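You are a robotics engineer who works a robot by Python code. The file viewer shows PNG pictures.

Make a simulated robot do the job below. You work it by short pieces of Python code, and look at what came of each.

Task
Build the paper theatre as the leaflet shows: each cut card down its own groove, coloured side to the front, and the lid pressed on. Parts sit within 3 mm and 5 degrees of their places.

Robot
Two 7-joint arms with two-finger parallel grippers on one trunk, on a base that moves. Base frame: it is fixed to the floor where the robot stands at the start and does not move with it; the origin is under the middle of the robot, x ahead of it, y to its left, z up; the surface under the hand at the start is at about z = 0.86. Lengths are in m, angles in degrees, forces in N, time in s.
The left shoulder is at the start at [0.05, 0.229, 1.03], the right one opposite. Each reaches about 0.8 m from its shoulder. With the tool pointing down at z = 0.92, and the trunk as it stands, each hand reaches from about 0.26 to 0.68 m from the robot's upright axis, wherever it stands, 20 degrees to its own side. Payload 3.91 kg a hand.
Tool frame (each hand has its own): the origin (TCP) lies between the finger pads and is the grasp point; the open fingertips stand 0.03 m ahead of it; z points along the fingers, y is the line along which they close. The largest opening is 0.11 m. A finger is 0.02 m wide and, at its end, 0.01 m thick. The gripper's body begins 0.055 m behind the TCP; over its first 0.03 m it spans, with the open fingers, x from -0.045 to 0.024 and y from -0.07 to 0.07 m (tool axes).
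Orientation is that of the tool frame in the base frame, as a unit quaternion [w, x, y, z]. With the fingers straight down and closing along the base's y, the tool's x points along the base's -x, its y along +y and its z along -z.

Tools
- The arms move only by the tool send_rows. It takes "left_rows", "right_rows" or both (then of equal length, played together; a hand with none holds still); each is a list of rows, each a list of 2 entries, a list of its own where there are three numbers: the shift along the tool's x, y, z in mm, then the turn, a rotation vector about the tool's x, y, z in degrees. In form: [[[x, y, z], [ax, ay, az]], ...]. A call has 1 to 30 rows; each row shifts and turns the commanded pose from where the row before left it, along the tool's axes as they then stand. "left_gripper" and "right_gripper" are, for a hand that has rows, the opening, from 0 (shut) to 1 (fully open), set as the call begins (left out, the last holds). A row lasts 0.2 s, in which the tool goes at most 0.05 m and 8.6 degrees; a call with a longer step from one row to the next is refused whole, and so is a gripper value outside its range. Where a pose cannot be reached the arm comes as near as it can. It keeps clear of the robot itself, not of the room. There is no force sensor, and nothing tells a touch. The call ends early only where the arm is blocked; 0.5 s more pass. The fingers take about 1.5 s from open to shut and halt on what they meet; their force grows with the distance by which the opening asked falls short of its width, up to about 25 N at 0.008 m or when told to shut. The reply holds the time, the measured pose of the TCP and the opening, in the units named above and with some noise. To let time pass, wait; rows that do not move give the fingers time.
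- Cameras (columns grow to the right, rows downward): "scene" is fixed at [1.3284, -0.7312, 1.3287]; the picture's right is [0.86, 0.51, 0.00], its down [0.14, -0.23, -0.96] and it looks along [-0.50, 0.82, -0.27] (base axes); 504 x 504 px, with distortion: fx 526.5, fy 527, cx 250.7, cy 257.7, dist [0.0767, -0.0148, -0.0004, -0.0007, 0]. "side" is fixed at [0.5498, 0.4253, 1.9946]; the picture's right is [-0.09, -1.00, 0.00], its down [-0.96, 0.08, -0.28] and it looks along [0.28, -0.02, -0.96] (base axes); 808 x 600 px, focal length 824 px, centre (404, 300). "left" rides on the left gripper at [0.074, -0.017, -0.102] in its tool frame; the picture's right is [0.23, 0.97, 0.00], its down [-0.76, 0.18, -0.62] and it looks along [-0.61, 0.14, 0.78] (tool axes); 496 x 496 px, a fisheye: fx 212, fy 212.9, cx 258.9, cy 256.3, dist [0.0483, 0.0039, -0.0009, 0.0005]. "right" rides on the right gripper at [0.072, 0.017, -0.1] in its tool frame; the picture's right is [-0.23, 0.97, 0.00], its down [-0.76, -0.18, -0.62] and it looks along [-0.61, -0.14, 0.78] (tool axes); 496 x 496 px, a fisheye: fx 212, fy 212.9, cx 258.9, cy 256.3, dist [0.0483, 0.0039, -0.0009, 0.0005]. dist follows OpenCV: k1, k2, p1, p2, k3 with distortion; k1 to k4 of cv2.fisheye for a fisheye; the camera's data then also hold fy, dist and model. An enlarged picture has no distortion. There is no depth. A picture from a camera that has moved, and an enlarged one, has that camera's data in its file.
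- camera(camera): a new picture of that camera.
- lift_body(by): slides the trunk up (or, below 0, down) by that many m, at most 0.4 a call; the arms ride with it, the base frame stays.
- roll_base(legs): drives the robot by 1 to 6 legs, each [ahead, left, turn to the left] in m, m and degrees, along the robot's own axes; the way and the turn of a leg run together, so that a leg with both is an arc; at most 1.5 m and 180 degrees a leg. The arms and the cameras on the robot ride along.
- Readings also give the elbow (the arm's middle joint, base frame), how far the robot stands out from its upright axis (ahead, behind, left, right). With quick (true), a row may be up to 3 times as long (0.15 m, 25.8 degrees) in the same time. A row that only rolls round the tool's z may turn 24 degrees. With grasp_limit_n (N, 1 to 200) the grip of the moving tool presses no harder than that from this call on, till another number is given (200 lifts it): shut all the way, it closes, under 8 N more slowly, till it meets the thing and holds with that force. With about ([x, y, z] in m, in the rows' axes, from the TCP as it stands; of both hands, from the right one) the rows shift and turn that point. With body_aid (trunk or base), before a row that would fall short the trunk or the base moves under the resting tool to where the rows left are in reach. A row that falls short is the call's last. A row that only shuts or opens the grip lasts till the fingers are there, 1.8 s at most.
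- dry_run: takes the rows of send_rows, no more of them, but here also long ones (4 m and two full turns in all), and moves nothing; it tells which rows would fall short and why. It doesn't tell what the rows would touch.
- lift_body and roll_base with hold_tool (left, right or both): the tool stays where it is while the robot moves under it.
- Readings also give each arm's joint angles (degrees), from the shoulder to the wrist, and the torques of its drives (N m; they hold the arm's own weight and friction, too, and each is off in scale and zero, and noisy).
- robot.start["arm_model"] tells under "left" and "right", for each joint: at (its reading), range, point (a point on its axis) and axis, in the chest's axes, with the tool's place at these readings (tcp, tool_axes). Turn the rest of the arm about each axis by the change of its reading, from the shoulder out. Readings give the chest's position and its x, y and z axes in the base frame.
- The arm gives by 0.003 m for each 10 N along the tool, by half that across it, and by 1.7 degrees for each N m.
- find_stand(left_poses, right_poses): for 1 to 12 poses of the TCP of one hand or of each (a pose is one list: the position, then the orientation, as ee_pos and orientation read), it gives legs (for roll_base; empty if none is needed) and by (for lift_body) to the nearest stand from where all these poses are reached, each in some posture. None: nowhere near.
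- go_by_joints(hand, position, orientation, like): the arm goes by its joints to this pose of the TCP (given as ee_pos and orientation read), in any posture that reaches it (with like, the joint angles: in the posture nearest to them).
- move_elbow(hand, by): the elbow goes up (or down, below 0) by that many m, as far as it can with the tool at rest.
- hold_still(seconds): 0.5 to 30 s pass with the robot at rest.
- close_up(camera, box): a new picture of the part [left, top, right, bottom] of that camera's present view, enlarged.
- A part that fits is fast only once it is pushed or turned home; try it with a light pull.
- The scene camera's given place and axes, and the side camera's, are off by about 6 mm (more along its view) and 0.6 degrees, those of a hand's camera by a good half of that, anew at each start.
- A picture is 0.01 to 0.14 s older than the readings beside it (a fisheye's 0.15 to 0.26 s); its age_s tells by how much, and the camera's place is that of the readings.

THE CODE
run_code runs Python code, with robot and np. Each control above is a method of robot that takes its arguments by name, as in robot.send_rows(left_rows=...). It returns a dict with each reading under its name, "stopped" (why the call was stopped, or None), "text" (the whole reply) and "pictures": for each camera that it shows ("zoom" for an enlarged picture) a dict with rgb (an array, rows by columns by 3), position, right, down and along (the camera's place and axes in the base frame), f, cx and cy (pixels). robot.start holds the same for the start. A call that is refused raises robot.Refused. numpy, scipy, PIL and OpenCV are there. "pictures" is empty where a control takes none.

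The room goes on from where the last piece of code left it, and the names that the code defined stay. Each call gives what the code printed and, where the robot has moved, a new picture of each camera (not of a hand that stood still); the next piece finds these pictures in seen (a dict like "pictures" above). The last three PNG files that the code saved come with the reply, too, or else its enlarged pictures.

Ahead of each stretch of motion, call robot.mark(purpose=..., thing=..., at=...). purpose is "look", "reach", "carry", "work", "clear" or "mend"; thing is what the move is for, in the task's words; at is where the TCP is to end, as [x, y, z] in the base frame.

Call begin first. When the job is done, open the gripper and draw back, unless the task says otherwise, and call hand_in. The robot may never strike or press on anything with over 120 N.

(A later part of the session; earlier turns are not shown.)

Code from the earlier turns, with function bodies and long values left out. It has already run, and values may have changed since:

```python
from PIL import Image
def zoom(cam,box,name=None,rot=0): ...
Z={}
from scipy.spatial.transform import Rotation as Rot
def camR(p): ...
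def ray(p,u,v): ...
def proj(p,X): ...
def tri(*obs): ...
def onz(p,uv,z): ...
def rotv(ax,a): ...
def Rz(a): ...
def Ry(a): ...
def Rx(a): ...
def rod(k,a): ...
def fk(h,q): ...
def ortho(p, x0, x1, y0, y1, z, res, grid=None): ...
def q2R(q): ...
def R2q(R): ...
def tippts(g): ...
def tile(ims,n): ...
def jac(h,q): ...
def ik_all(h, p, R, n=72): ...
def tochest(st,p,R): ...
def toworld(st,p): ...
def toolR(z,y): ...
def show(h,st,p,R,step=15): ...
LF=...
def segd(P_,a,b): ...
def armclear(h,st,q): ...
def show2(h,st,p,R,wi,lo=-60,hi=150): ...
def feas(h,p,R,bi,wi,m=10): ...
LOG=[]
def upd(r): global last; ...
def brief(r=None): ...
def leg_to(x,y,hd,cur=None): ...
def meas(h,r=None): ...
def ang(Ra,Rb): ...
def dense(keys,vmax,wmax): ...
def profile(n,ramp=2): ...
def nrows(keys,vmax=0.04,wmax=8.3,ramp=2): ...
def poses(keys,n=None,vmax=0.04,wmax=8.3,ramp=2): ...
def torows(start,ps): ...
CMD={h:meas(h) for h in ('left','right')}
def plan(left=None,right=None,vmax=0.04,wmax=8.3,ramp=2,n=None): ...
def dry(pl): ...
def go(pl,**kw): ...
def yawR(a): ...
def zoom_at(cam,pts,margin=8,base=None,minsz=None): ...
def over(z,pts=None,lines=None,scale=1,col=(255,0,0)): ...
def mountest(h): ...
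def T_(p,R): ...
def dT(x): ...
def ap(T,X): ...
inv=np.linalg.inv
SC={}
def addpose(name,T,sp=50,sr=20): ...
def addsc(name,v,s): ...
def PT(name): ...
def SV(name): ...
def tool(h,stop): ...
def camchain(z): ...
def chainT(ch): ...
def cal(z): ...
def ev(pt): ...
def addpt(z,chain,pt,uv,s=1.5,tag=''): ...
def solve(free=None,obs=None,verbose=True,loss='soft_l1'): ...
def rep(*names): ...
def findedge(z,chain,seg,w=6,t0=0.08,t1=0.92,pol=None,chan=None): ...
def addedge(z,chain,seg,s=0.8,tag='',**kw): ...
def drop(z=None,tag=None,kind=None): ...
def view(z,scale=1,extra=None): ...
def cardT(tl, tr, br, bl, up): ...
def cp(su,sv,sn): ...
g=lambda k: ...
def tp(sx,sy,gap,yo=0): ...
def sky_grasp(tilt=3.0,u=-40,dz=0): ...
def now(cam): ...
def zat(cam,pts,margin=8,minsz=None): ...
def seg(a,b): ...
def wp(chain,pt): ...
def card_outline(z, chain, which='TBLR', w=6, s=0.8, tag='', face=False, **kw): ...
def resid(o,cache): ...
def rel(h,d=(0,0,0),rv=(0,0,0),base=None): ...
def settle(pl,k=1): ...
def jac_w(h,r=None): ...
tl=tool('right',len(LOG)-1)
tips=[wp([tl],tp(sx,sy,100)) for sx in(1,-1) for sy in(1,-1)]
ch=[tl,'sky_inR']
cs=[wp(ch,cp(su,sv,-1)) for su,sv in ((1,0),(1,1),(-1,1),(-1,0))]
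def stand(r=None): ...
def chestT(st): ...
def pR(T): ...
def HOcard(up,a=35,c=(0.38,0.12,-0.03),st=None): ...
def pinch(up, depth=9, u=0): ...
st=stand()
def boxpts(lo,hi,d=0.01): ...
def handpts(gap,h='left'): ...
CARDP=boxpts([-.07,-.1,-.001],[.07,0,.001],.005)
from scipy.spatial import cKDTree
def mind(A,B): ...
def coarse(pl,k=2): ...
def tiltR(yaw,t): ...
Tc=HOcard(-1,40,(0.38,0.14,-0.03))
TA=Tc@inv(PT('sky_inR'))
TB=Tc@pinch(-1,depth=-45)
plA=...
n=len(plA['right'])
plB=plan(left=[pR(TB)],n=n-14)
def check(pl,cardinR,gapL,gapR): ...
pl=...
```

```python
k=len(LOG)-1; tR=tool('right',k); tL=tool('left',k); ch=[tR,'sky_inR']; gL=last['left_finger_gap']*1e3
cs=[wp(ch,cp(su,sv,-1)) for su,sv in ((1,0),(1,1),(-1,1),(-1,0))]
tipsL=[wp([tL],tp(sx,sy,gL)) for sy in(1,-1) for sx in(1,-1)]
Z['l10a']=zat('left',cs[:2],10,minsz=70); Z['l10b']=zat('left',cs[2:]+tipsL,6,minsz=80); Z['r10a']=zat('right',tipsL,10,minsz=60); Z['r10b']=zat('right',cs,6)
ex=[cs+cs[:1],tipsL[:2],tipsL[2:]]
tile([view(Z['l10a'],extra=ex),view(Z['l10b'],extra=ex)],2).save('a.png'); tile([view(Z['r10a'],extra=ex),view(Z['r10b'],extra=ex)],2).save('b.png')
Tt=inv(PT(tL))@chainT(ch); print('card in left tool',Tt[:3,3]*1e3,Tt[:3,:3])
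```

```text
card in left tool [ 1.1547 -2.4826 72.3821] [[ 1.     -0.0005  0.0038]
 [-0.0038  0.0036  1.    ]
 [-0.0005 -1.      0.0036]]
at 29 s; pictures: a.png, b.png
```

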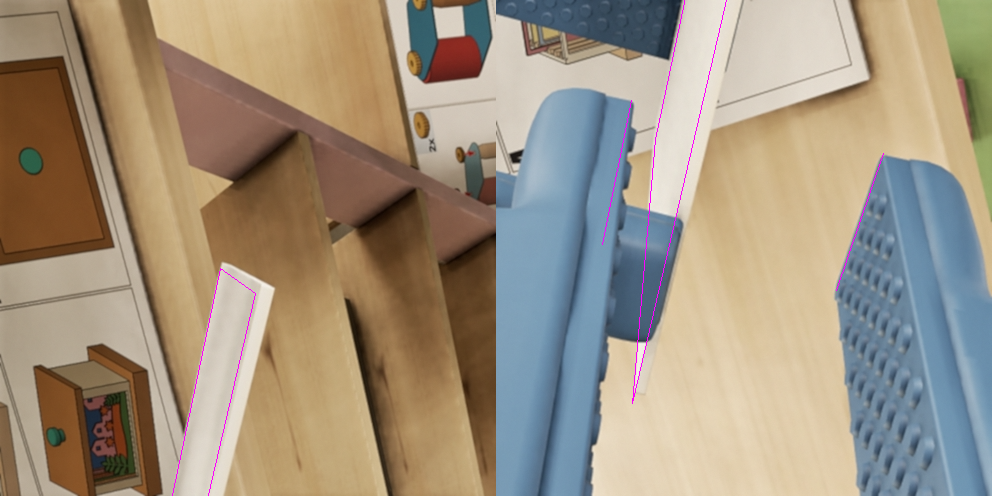

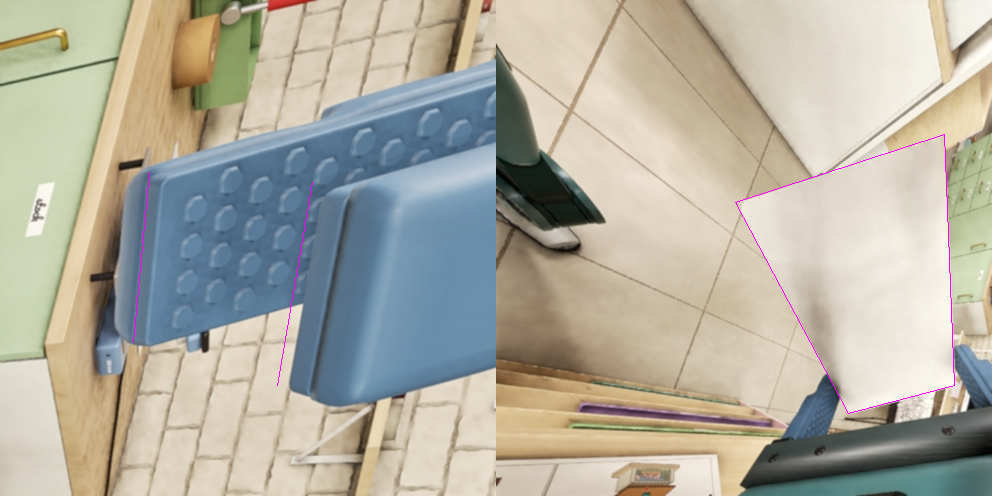

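```python
z=Z['r10a']
for sx,sy,uv in ((1,1,(158,178)),(-1,1,(147,346)),(1,-1,(318,190)),(-1,-1,(288,392))): addpt(z,[tL],tp(sx,sy,gL),uv,3,'r10 tipL')
z=Z['l10b']
for sx,sy,uv in ((1,1,(388,154)),(-1,1,(339,292)),(1,-1,(136,101))): addpt(z,[tL],tp(sx,sy,gL),uv,2,'l10 tipL')
addpt(z,ch,cp(-1,0,1),(149,395),2,'skyR l10b')
addedge(z,ch,seg(cp(1,0,1),cp(-1,0,1)),w=12,t0=0.3,t1=0.55,tag='skyR l10b T')
z=Z['l10a']
addpt(z,ch,cp(1,0,1),(274,288),2,'skyR l10a'); addedge(z,ch,seg(cp(1,0,1),cp(-1,0,1)),w=10,t0=0.02,t1=0.3,tag='skyR l10a T'); addedge(z,ch,seg(cp(1,1,-1),cp(-1,1,-1)),w=8,t0=0.04,t1=0.4,tag='skyR l10a B')
card_outline(Z['r10b'],ch,'TR',tag='skyR r10 ',face=True,w=4)
solve(); rep('Xright','Xleft',tL,tR,'sky_inR','W','H','T','pady')
Tt=inv(PT(tL))@chainT(ch); print('card in left tool',Tt[:3,3]*1e3,Tt[:3,:3])
tile([view(Z['l10a']),view(Z['l10b']),view(Z['r10a'])],3).save('a.png')
def corr(h,Tnow,Ttarget):      # commanded pose that takes the true pose Tnow to Ttarget
    return pR(T_(*CMD[h])@inv(Tnow)@Ttarget)
tgt=corr('left',PT(tL),chainT(ch)@pinch(-1,9))
pl=settle(plan(left=[tgt],vmax=0.014)); print(torows(CMD['left'],pl['left'])); dry(pl)
print(mind(ap(T_(*tgt),handpts(0.028)),ap(T_(*CMD['right']),handpts(0.099,'right'))))
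```

```text
no edge skyR l10b T
rms 0.57 n 137
Xright x [ -0.52   2.12 -11.31   0.08   0.47   0.09] sd [0.71 0.61 0.53 0.2  0.21 0.14] pos [ 0.0774  0.0177 -0.1102]
Xleft x [-1.91 -0.38 -2.99 -0.21  0.04  0.04] sd [0.71 0.84 0.59 0.3  0.24 0.15] pos [ 0.0757 -0.0194 -0.1041]
left@10 x [-0.46 -0.06 -0.5  -0.02 -0.04 -0.01] sd [0.71 0.7  0.75 0.12 0.12 0.11] pos [0.0948 0.5409 1.3045]
right@10 x [ 0.45 -0.51  0.01  0.03 -0.01  0.02] sd [0.71 0.74 0.71 0.12 0.11 0.12] pos [0.1995 0.5143 1.2239]
sky_inR x [ 0.18 -0.82 -0.93  0.5  -0.07 -0.18] sd [0.3  0.32 0.54 0.28 0.21 0.16] pos [0.0421 0.0494 0.0294]
W 139.41 [0.3448]
H 100.29 [0.2703]
T 2.05 [0.2746]
pady 0.96 [0.1387]
card in left tool [ 2.212  -2.1096 73.4808] [[ 1.     -0.0019  0.0016]
 [-0.0016  0.0089  1.    ]
 [-0.0019 -1.      0.0089]]
[[[0.181, -0.16, 4.373], [0.0425, 0.0089, -0.0074]], [[0.361, -0.314, 8.747], [0.0851, 0.0179, -0.0149]], [[0.537, -0.451, 13.122], [0.1276, 0.0268, -0.0223]], [[0.531, -0.422, 13.123], [0.1276, 0.0268, -0.0223]], [[0.35, -0.262, 8.749], [0.0851, 0.0179, -0.0149]], [[0.174, -0.124, 4.375], [0.0425, 0.0089, -0.0074]], [[0.0, 0.0, 0.0], [0.0, 0.0, 0.0]]]
7 rows: every row is in reach
0.024160744180392844
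at 29 s; pictures: scene, side, a.png
```

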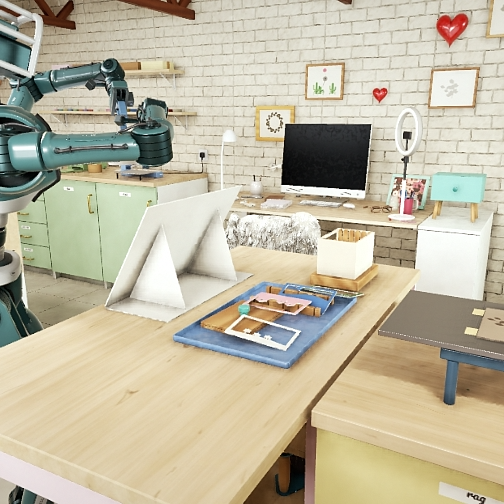

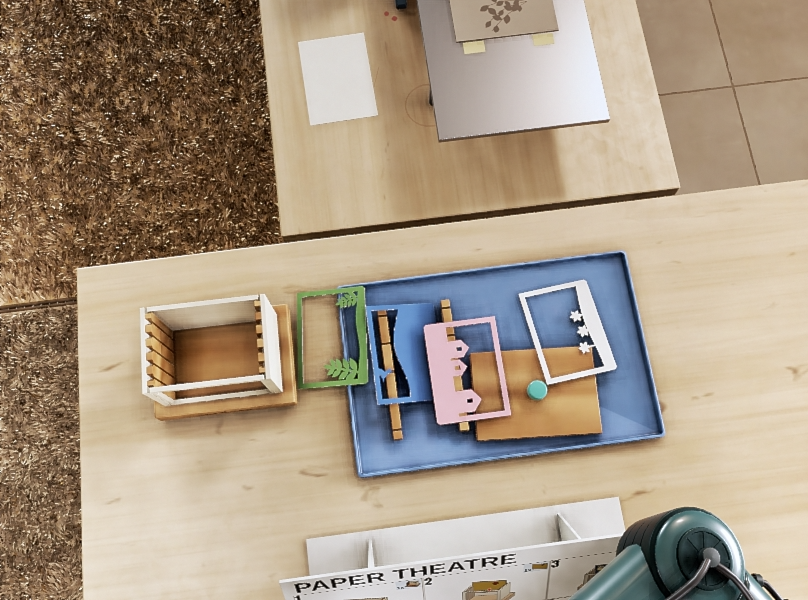

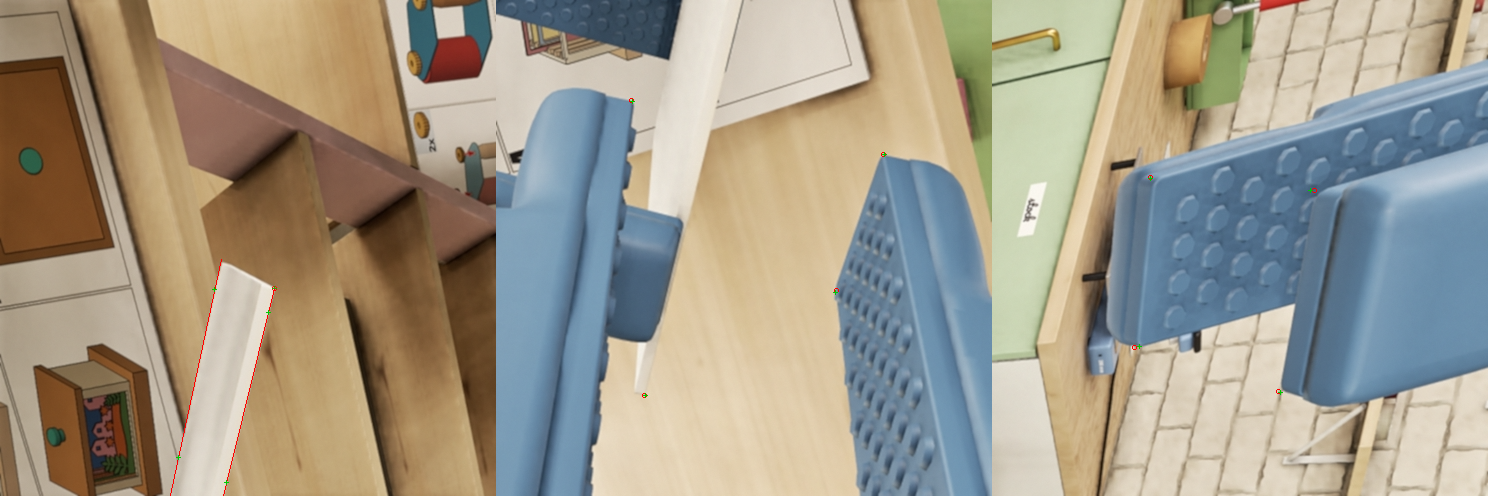

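```python
tgt=rel('left',(0,-0.4,0),base=tgt)
robot.mark(purpose='reach',thing='yellow sky card',at=tgt[0].round(3).tolist())
go(settle(plan(left=[tgt],vmax=0.014)),left_gripper=0.12); brief()
k=len(LOG)-1; tR=tool('right',k); tL=tool('left',k); ch=[tR,'sky_inR']; gL=last['left_finger_gap']*1e3
cs=[wp(ch,cp(su,sv,-1)) for su,sv in ((1,0),(1,1),(-1,1),(-1,0))]
tipsL=[wp([tL],tp(sx,sy,gL)) for sy in(1,-1) for sx in(1,-1)]
Z['l11b']=zat('left',tipsL,6,minsz=70); Z['r11a']=zat('right',tipsL,10,minsz=70); ex=[cs+cs[:1],tipsL[:2],tipsL[2:]]
tile([view(Z['l11b'],extra=ex),view(Z['r11a'],extra=ex)],2).save('a.png')
```

```text
left meas-cmd mm [ 1.   1.4 -0.5] deg [ 0.21  0.32 -0.04]
t 30.8 stopped None base [0.0538, 0.0999, 54.2] chest [0.0509, 0.0997, 1.2402]
left [0.123, 0.5178, 1.2644] [0.155, -0.428, 0.836, -0.306] gap 0.0131 
   q [-26.9, 120.7, 45.3, 110.7, 152.6, -68.1, 34.5] elbow [-0.262, 0.4999, 1.3838] tq [7.35, 6.42, 5.48, -2.96, 0.57, 0.44, 0.03]
right [0.1998, 0.5149, 1.2242] [-0.218, -0.398, 0.785, 0.422] gap 0.0987 
   q [92.4, 20.5, -76.8, 98.8, -73.3, 47.9, -103.9] elbow [0.514, 0.194, 1.2561] tq [13.15, 0.19, 6.93, -0.59, 0.19, -0.88, 0.06]
at 31 s; pictures: scene, left, side, a.png
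```

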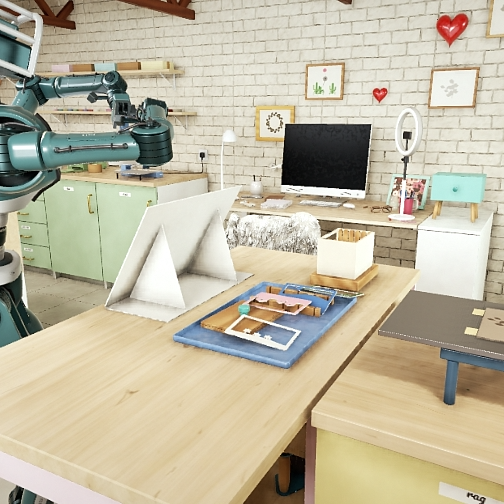

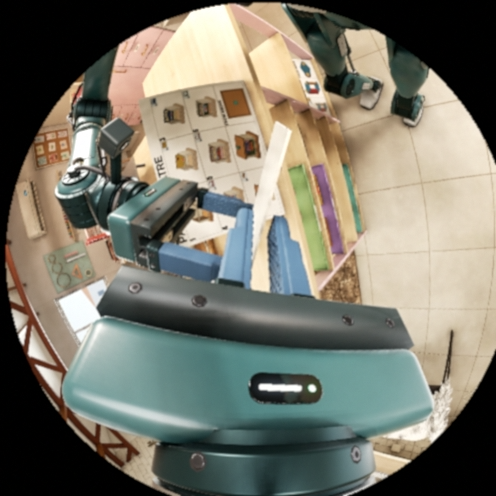

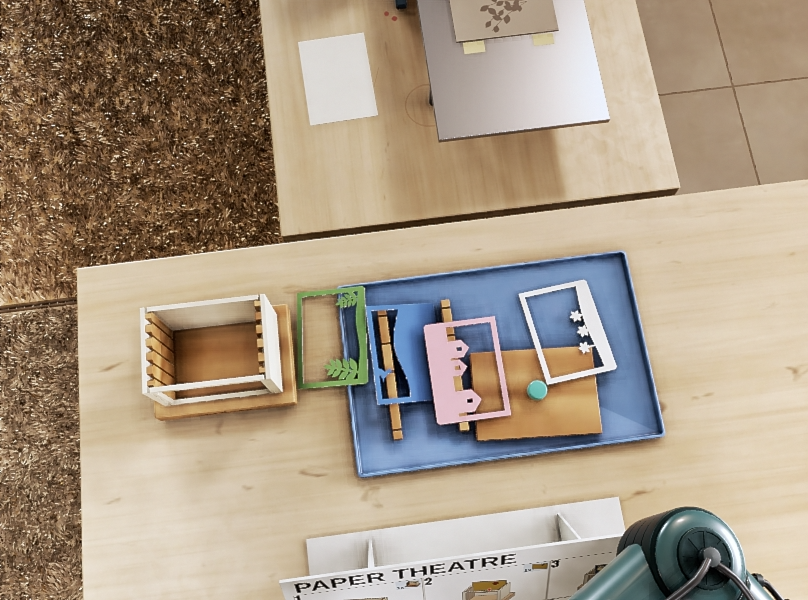

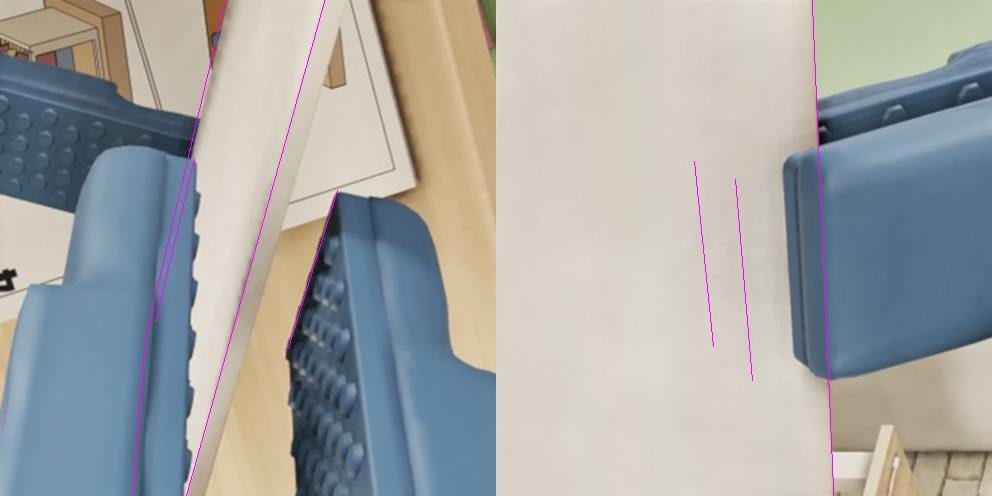

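```python
def settle(pl,k=2): return {h:ps+[ps[-1]]*k for h,ps in pl.items()}
go({'left':[CMD['left']]},left_gripper=0.0); brief()
k=len(LOG)-1; tR=tool('right',k); tL=tool('left',k); ch=[tR,'sky_inR']; gL=last['left_finger_gap']*1e3
cs=[wp(ch,cp(su,sv,-1)) for su,sv in ((1,0),(1,1),(-1,1),(-1,0))]
tipsL=[wp([tL],tp(sx,sy,gL)) for sy in(1,-1) for sx in(1,-1)]
Z['l12b']=zat('left',tipsL,6,minsz=70); Z['r12a']=zat('right',tipsL,10,minsz=70); ex=[cs+cs[:1],tipsL[:2],tipsL[2:]]
Z['r12b']=zat('right',cs,6); Z['l12a']=zat('left',cs[:2],10,minsz=70)
tile([view(Z['l12b'],extra=ex),view(Z['r12a'],extra=ex),view(Z['l12a'],extra=ex),view(Z['r12b'],extra=ex)],2).save('a.png')
```

```text
left meas-cmd mm [ 0.9  1.6 -0.9] deg [-0.26  0.2  -0.09]
t 31.3 stopped None base [0.0538, 0.0999, 54.2] chest [0.0508, 0.0997, 1.2402]
left [0.1229, 0.518, 1.264] [0.154, -0.428, 0.835, -0.31] gap 0.0013 
   q [-27.1, 120.5, 45.3, 110.6, 152.9, -68.1, 34.3] elbow [-0.2626, 0.5027, 1.3834] tq [8.04, 6.32, 5.55, -3.3, 0.57, 0.39, 0.06]
right [0.1998, 0.5149, 1.2244] [-0.218, -0.398, 0.785, 0.422] gap 0.0987 
   q [92.4, 20.5, -76.8, 98.8, -73.3, 47.9, -103.9] elbow [0.514, 0.194, 1.2561] tq [13.26, 0.29, 6.77, -0.41, 0.18, -0.82, 0.09]
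at 31 s; pictures: scene, left, side, a.png
```

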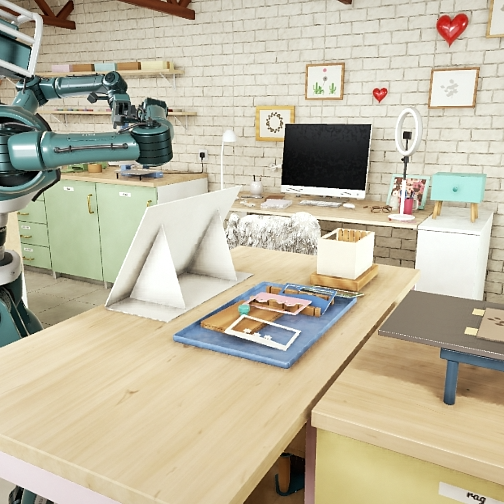

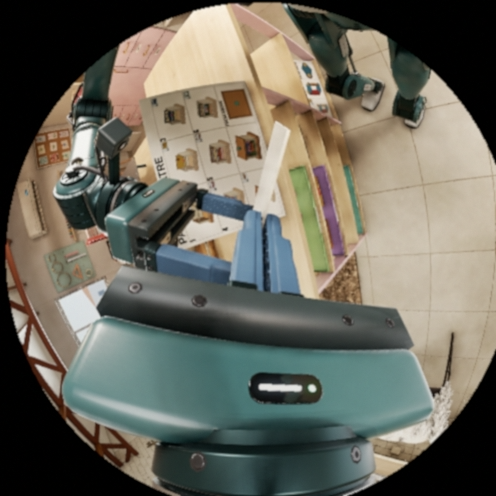

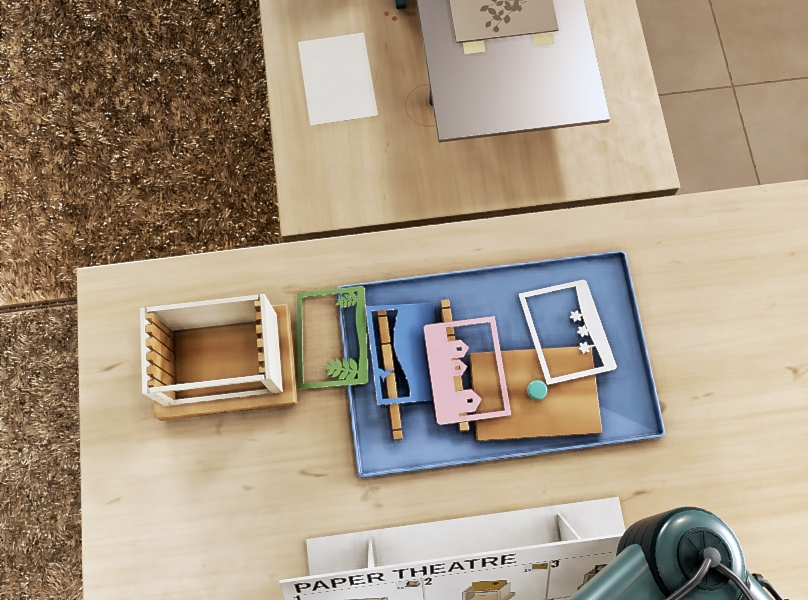

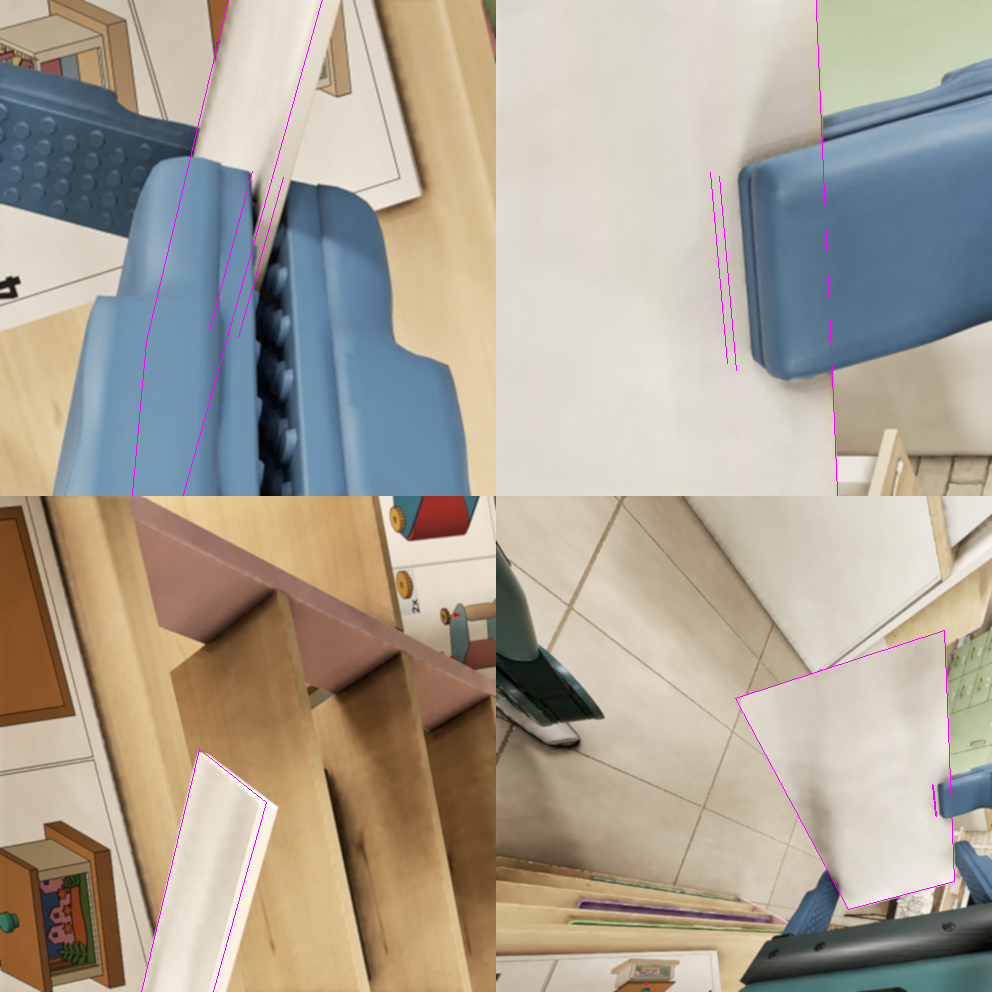

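```python
Tcard=chainT(ch); Tin=inv(PT(tL))@Tcard
tgt=rel('right',(0,0,-60))
robot.mark(purpose='clear',thing='yellow sky card',at=tgt[0].round(3).tolist())
pl={'right':[CMD['right']]*2+settle(plan(right=[tgt],vmax=0.02))['right']}
go(pl,right_gripper=1.0); brief()
def inL_init(name,up,Tin):
    T=T_([Tin[0,3],0,Tin[2,3]],toolR([0,-1,0],[0,0,-up]).T); addpose(name,T,[3,3,0.2],[0.4,0.4,1.5])
inL_init('sky_inL',-1,Tin)
def handshots(tag,inL):
    global tL,tR,ch,gL,cs,tipsL
    k=len(LOG)-1; tR=tool('right',k); tL=tool('left',k); ch=[tL,inL]; gL=last['left_finger_gap']*1e3
    cs=[wp(ch,cp(su,sv,0)) for su,sv in ((1,0),(1,1),(-1,1),(-1,0))]
    tipsL=[wp([tL],tp(sx,sy,gL)) for sy in(1,-1) for sx in(1,-1)]
    s=1 if PT(inL)[0,0]>0 else -1; near=cs[:2] if s>0 else cs[2:]
    Z[tag+'ra']=zat('right',tipsL,10,minsz=60); Z[tag+'rb']=zat('right',cs,6); Z[tag+'la']=zat('left',near,10,minsz=70)
    ex=[cs+cs[:1],tipsL[:2],tipsL[2:]]
    tile([view(Z[tag+'ra'],extra=ex),view(Z[tag+'rb'],extra=ex),view(Z[tag+'la'],extra=ex)],3).save('a.png')
handshots('h1','sky_inL')
```

```text
right meas-cmd mm [-1.6 -1.8  2.7] deg [-0.03  0.08 -0.1 ]
t 33.7 stopped None base [0.0538, 0.0999, 54.2] chest [0.0508, 0.0997, 1.2402]
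left [0.1228, 0.518, 1.2642] [0.154, -0.428, 0.835, -0.31] gap 0.0012 
   q [-27.1, 120.5, 45.3, 110.6, 152.9, -68.1, 34.3] elbow [-0.2626, 0.5027, 1.3834] tq [8.02, 6.45, 5.61, -3.34, 0.53, 0.37, 0.07]
right [0.2389, 0.4829, 1.2564] [-0.217, -0.397, 0.786, 0.422] gap 0.1099 
   q [93.5, 28.0, -72.0, 102.4, -68.1, 53.4, -106.0] elbow [0.5362, 0.1593, 1.2635] tq [12.72, -0.29, 6.56, -1.23, 0.21, -0.81, 0.03]
at 34 s; pictures: scene, right, side, a.png
```

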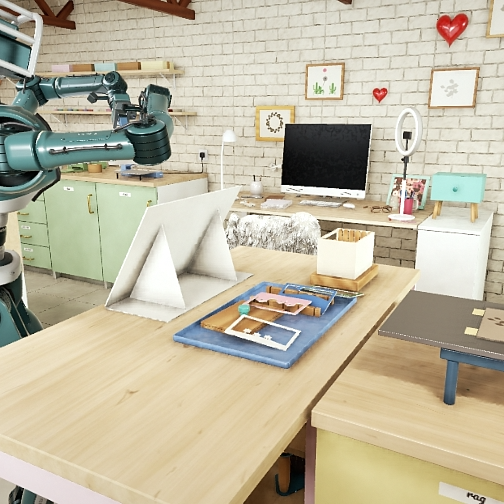

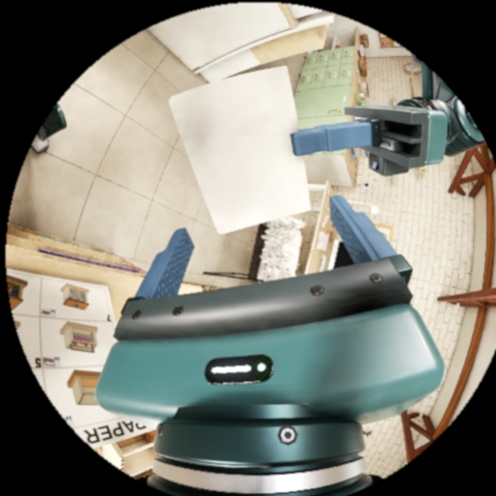

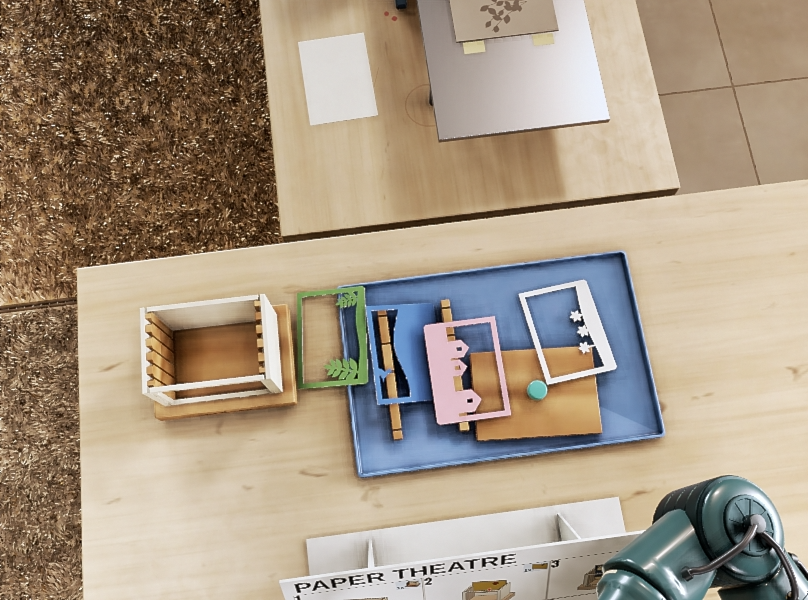

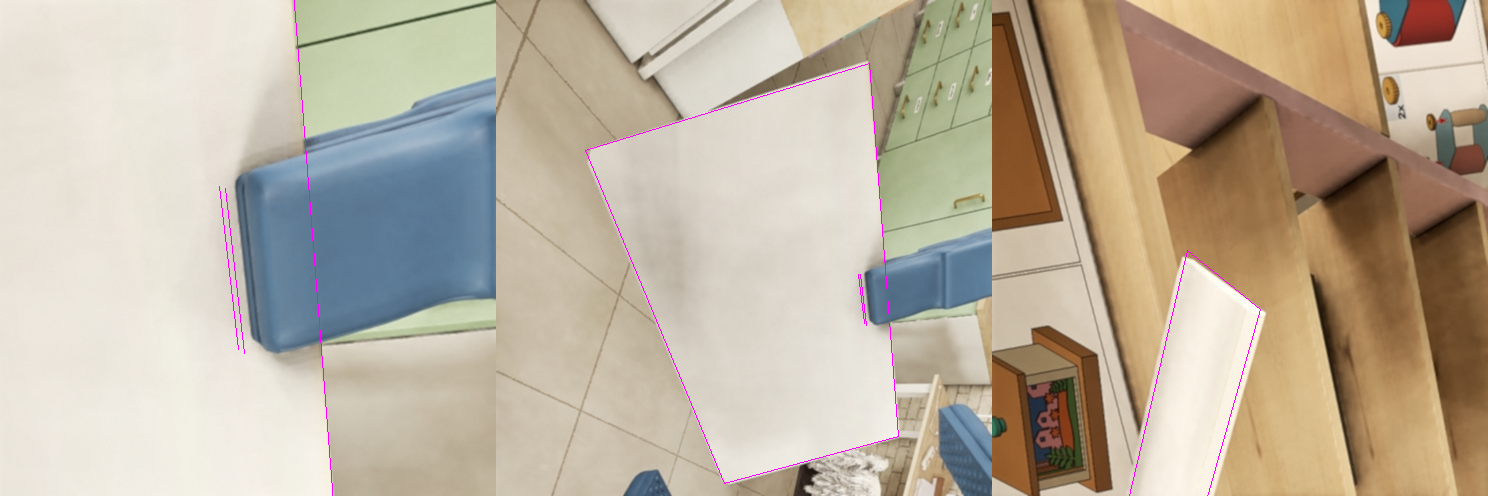

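```python
def handfit(tag,inL,tipuv,which='TBLR',full=True):
    z=Z[tag+'ra']
    for sx,uv in tipuv.items(): addpt(z,[tL],tp(sx,-1,gL),uv,2.5,tag+' tipL')
    solve(free=[inL,tL,tR],verbose=False)
    card_outline(Z[tag+'rb'],ch,which,tag=tag+' rb ',face=True,w=8)
    solve(free=[inL,tL,tR],verbose=False)
    card_outline(z,ch,'T',tag=tag+' ra ',w=12,face=True)
    s=1 if PT(inL)[0,0]>0 else -1; ny=1 if PT(inL)[1,2]>0 else -1      # ny: the face toward the tool's +y
    z=Z[tag+'la']
    addedge(z,ch,seg(cp(s,0,ny),cp(-s,0,ny)),w=8,t0=0.02,t1=0.3,tag=tag+' la T'); addedge(z,ch,seg(cp(s,1,-ny),cp(-s,1,-ny)),w=8,t0=0.04,t1=0.4,tag=tag+' la B')
    addedge(z,ch,seg(cp(s,0,ny),cp(s,1,ny)),w=6,tag=tag+' la side')
    solve(None if full else [inL,tL,tR]); rep(inL,tL,tR); print(PT(inL)[:3,:3])
    tile([view(Z[tag+'ra']),view(Z[tag+'rb']),view(Z[tag+'la'])],3).save('a.png')
handfit('h1','sky_inL',{1:(235,177),-1:(252,343)})
rep('Xleft','Xright','W','H','T')
c=wp([],[0,0,0])
Z['thL']=zoom('side',[132,295,200,410],None); Z['thR']=zoom('side',[236,285,304,400],None); Z['thS']=zoom('scene',[305,212,389,296],None)
for k in('thL','thR','thS'): Z[k]['cam']='scene' if k=='thS' else 'side'; Z[k]['stop']=-1
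tile([Image.fromarray(Z['thL']['rgb']).crop((200,0,620,600)),Image.fromarray(Z['thR']['rgb']).crop((200,0,620,600))],2).resize((1680,1200),Image.BICUBIC).save('b.png')
Image.fromarray(Z['thS']['rgb']).resize((1008,1008),Image.BICUBIC).save('c.png')
```

```text
rms 0.56 n 147
sky_inL x [-0.3  -1.74 -0.04 -0.09 -0.05 -0.39] sd [0.19 0.37 0.17 0.21 0.2  0.19] pos [-0.0012 -0.      0.0205]
left@13 x [ 0.47 -0.09 -0.57  0.01  0.02  0.01] sd [0.72 0.7  0.76 0.12 0.11 0.12] pos [0.1223 0.5178 1.2647]
right@13 x [-0.47 -0.58  0.02  0.01  0.   -0.01] sd [0.72 0.75 0.7  0.12 0.12 0.11] pos [0.2394 0.4831 1.2559]
[[ 1.      0.0067 -0.001 ]
 [ 0.001  -0.0015  1.    ]
 [ 0.0067 -1.     -0.0015]]
Xleft x [-1.71 -0.06 -2.89 -0.11 -0.03  0.03] sd [0.59 0.59 0.54 0.2  0.2  0.14] pos [ 0.0754 -0.0191 -0.1042]
Xright x [ -0.58   2.2  -11.27   0.09   0.48   0.09] sd [0.67 0.58 0.52 0.19 0.2  0.14] pos [ 0.0773  0.0176 -0.1102]
W 139.42 [0.34]
H 100.27 [0.264]
T 2.01 [0.2576]
at 34 s; pictures: a.png, b.png, c.png
```

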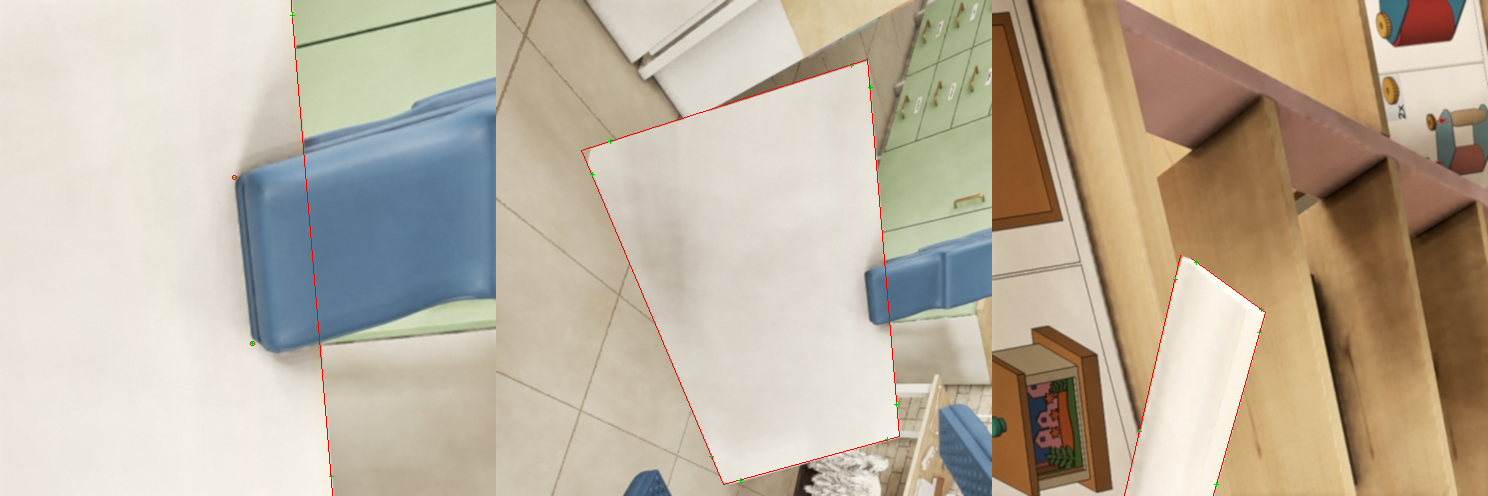

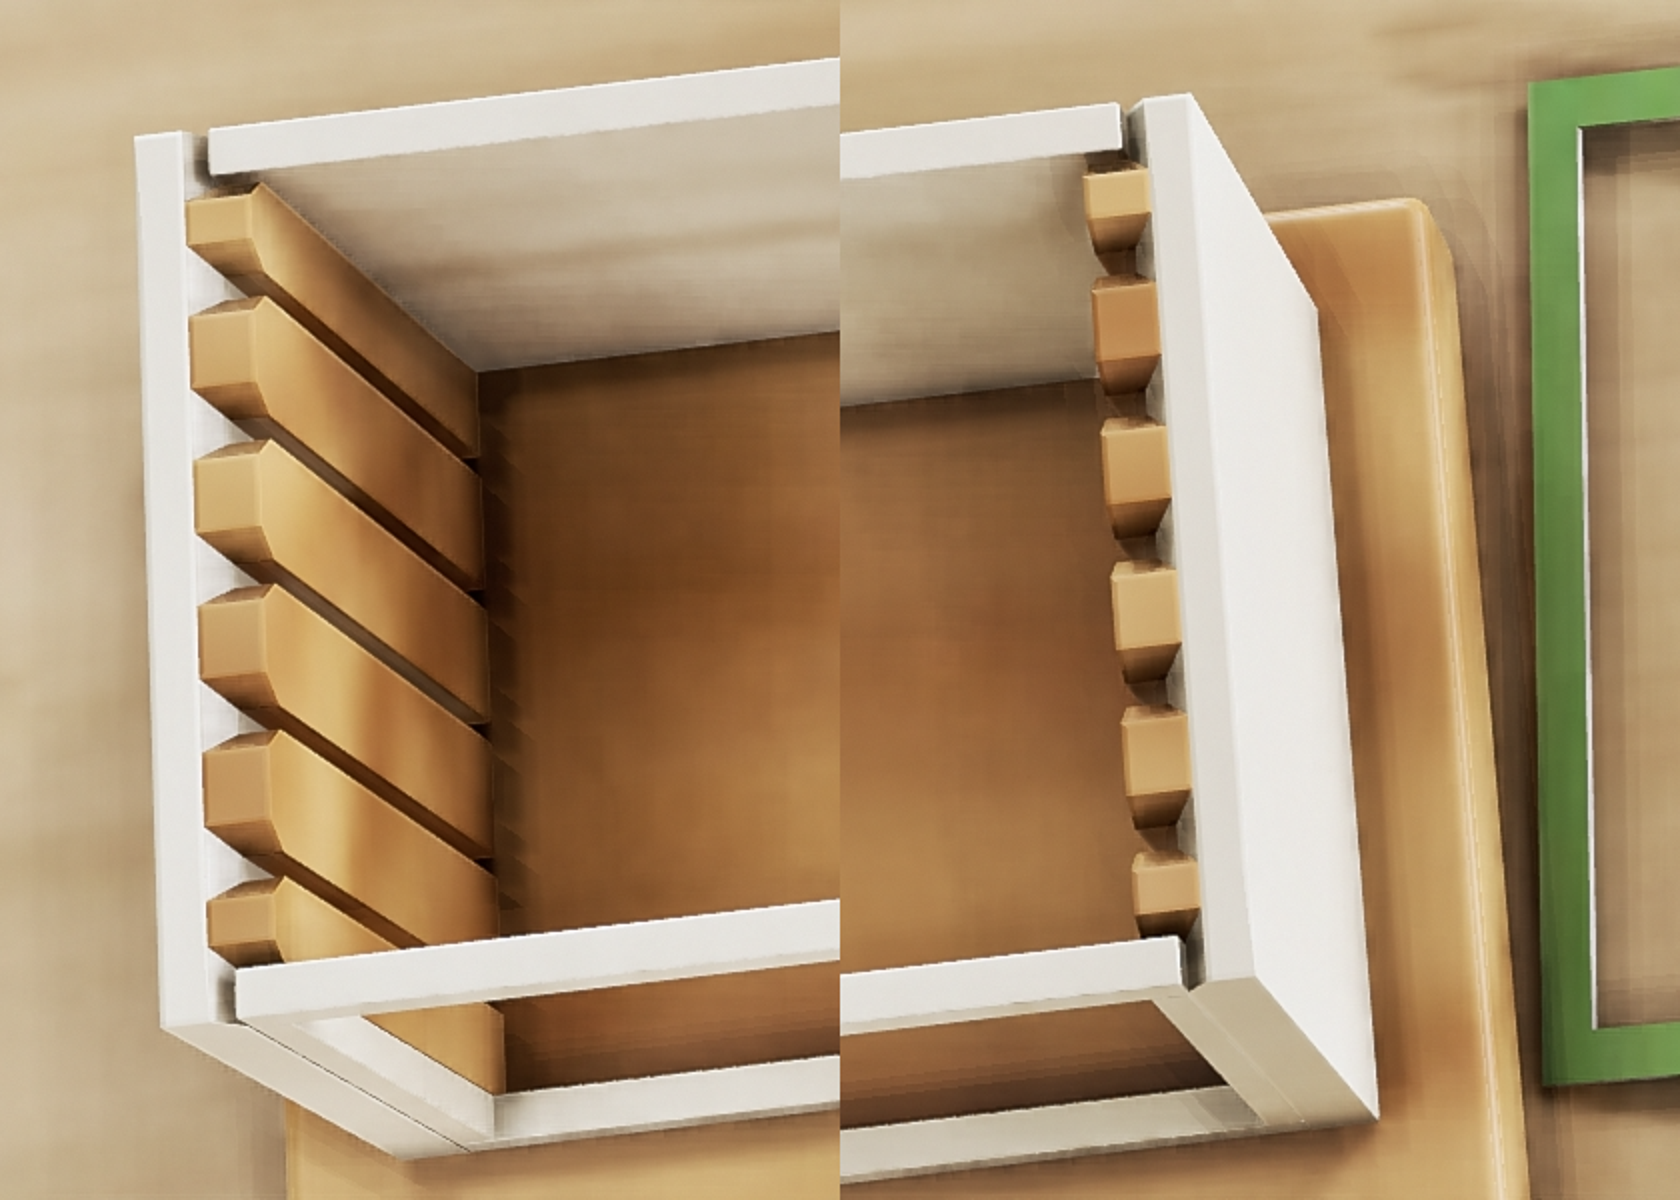

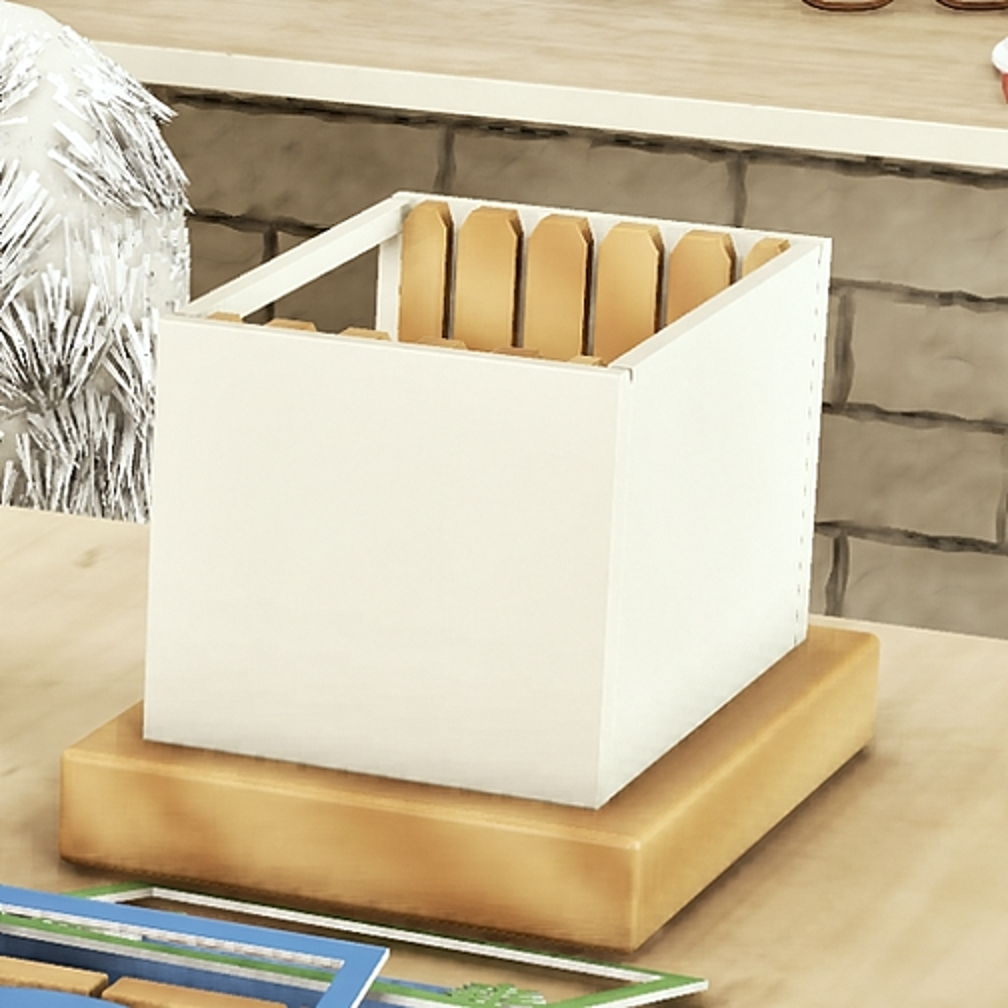

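```python
for n,v,s in (('ta',55,3),('tb',80,3),('th',102,3),('tw',5.5,1),('tbw',5.5,1),('tyi',71.4,2),('tpitch',17.5,1),('tg0',0,1),('tfun',4.2,1),('trib',66.5,2),('trz',0,0.3)): addsc(n,v,s)
addpose('th',T_([0.811,0.656,0.985],Rz(1.7)),20,[0.05,0.05,5])
SC['thh']=SC.pop('th')
def tc(sx,sy,bot=0): return lambda:[sx*SV('ta'),sy*SV('tb'),-bot*SV('thh')]
def tcin(sx,sy): return lambda:[sx*SV('ta'),sy*(SV('tb')-SV('tw')),0]
def tbk(sx,sy,inner): return lambda:[sx*(SV('ta')-inner*SV('tbw')),sy*SV('tyi'),0]
def rib(g,side,sy,yy=None): return lambda:[SV('tg0')+(2-g)*SV('tpitch')+side*SV('tfun'),sy*(SV('trib') if yy is None else yy),SV('trz')]   # groove g=0 is the back one
L_=lambda u,v:((u+.5)/2-.5+200,(v+.5)/2-.5); R_=lambda u,v:((u-840+.5)/2-.5+200,(v+.5)/2-.5); H_=lambda u,v:((u+.5)/2-.5,(v+.5)/2-.5)
for pt,uv in ((tc(1,1),(135,136)),(tc(-1,1),(161,1028)),(tcin(1,1),(182,131)),(tcin(-1,1),(207,1023)),(tbk(1,1,0),(209,129)),(tbk(1,1,1),(210,175)),(tbk(-1,1,1),(236,968)),(tbk(-1,1,0),(238,1020))): addpt(Z['thL'],['th'],pt,L_(*uv),1,'thL')
for pt,uv in ((tc(1,-1),(1190,93)),(tc(-1,-1),(1254,978)),(tcin(1,-1),(1143,98)),(tcin(-1,-1),(1206,983)),(tbk(1,-1,0),(1119,103)),(tbk(1,-1,1),(1121,149)),(tbk(-1,-1,1),(1179,936)),(tbk(-1,-1,0),(1182,985)),(tc(1,-1,1),(1316,308)),(tc(-1,-1,1),(1379,1120))): addpt(Z['thR'],['th'],pt,R_(*uv),1,'thR')
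for g,(a,b) in enumerate([((253,238),(254,309)),((256,384),(259,453)),((262,526),(263,598)),((266,673),(268,745)),((270,819),(273,892))]):
    addpt(Z['thL'],['th'],rib(g,1,1),L_(*a),1.5,'thL rib'); addpt(Z['thL'],['th'],rib(g,-1,1),L_(*b),1.5,'thL rib')
for g,(a,b) in enumerate([((1087,220),(1092,290)),((1096,363),(1102,433)),((1107,506),(1112,576)),((1117,651),(1123,722)),((1128,797),(1134,869))]):
    addpt(Z['thR'],['th'],rib(g,1,-1),R_(*a),1.5,'thR rib'); addpt(Z['thR'],['th'],rib(g,-1,-1),R_(*b),1.5,'thR rib')
for pt,uv in ((tc(1,-1),(619,377)),(tc(-1,-1),(159,320)),(tc(1,1),(831,238)),(tc(-1,1),(398,192)),(tc(1,-1,1),(596,809)),(tc(-1,-1,1),(144,739)),(tc(1,1,1),(806,641))): addpt(Z['thS'],['th'],pt,H_(*uv),1,'thS')
solve(); rep('th','ta','tb','thh','tw','tbw','tyi','tpitch','tg0','tfun','trib','trz','scene','side')
```

```text
rms 0.53 n 192
th x [-1.23  2.52  5.18 -0.01 -0.01  0.17] sd [1.06 1.69 1.09 0.05 0.05 0.1 ] pos [0.8097 0.6585 0.9902]
ta 55.13 [0.1659]
tb 79.38 [0.245]
thh 100.87 [0.4359]
tw 5.67 [0.1781]
tbw 6.03 [0.1437]
tyi 70.52 [0.2254]
tpitch 18.02 [0.079]
tg0 0.06 [0.1224]
tfun 4.41 [0.085]
trib 65.75 [0.21]
trz -0.05 [0.2532]
scene x [ 3.27  2.51 -0.26  0.42 -0.19 -0.04] sd [1.94 1.9  2.19 0.09 0.1  0.08] pos [ 1.3317 -0.7303  1.3264]
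side x [ 0.03 -4.41 -3.   -0.14 -0.23 -0.03] sd [2.09 2.   2.71 0.1  0.1  0.1 ] pos [0.5532 0.425  1.9987]
at 34 s; pictures: none, as the robot has not moved
```

```python
def roll(x,y,hd):
    old=last; b0=np.array(last['robot x, y, heading']); r=upd(robot.roll_base(legs=[leg_to(x,y,hd)])); b1=np.array(r['robot x, y, heading'])
    M=T_([b1[0],b1[1],0],Rz(b1[2]))@inv(T_([b0[0],b0[1],0],Rz(b0[2])))
    for h in CMD:
        p,R=pR(M@T_(*CMD[h])); pm,Rm=meas(h); print(h,'meas-cmd',((pm-p)*1e3).round(1),Rot.from_matrix(Rm@R.T).as_rotvec(degrees=True).round(2)); CMD[h]=(p,R)
    brief()
def slotT(g,above=0):      # card frame when it stands in groove g, 'above' mm over its seat
    return PT('th')@T_(np.array([SV('tg0')+(2-g)*SV('tpitch'),0,-SV('thh')+SV('H')+above])*1e-3,np.array([[0,-1,0],[0,0,1],[-1,0,0]]).T)
Tg=slotT(0)@inv(PT('sky_inL')); print(Tg)
robot.mark(purpose='carry',thing='yellow sky card',at=Tg[:3,3].round(3).tolist())
roll(0.058,0.62,-67)
```

```text
[[ 0.0337 -0.9994  0.0019  0.8457]
 [-0.9994 -0.0337 -0.0068  0.6586]
 [ 0.0069 -0.0016 -1.      1.01  ]
 [ 0.      0.      0.      1.    ]]
left meas-cmd [-0.4 -5.1 -0.8] [0.31 0.14 0.13]
right meas-cmd [-2.3 -1.9  1.6] [ 0.01 -0.04  0.11]
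t 39.6 stopped None base [0.0508, 0.6116, -66.2] chest [0.0501, 0.6081, 1.2385]
left [0.3751, 0.3369, 1.2641] [-0.192, 0.51, 0.787, -0.288] gap 0.0012 
   q [-27.1, 120.5, 45.3, 110.6, 152.9, -68.1, 34.3] elbow [0.5561, 0.6791, 1.3854] tq [7.8, 5.6, 5.76, -3.0, 0.5, 0.44, 0.1]
right [0.2859, 0.2539, 1.2553] [0.258, 0.483, 0.736, 0.398] gap 0.1099 
   q [93.5, 28.0, -72.0, 102.4, -68.1, 53.3, -106.0] elbow [-0.143, 0.1599, 1.262] tq [12.87, 0.25, 6.61, -0.93, 0.23, -0.84, 0.05]
at 40 s; pictures: scene, right, left, side
```

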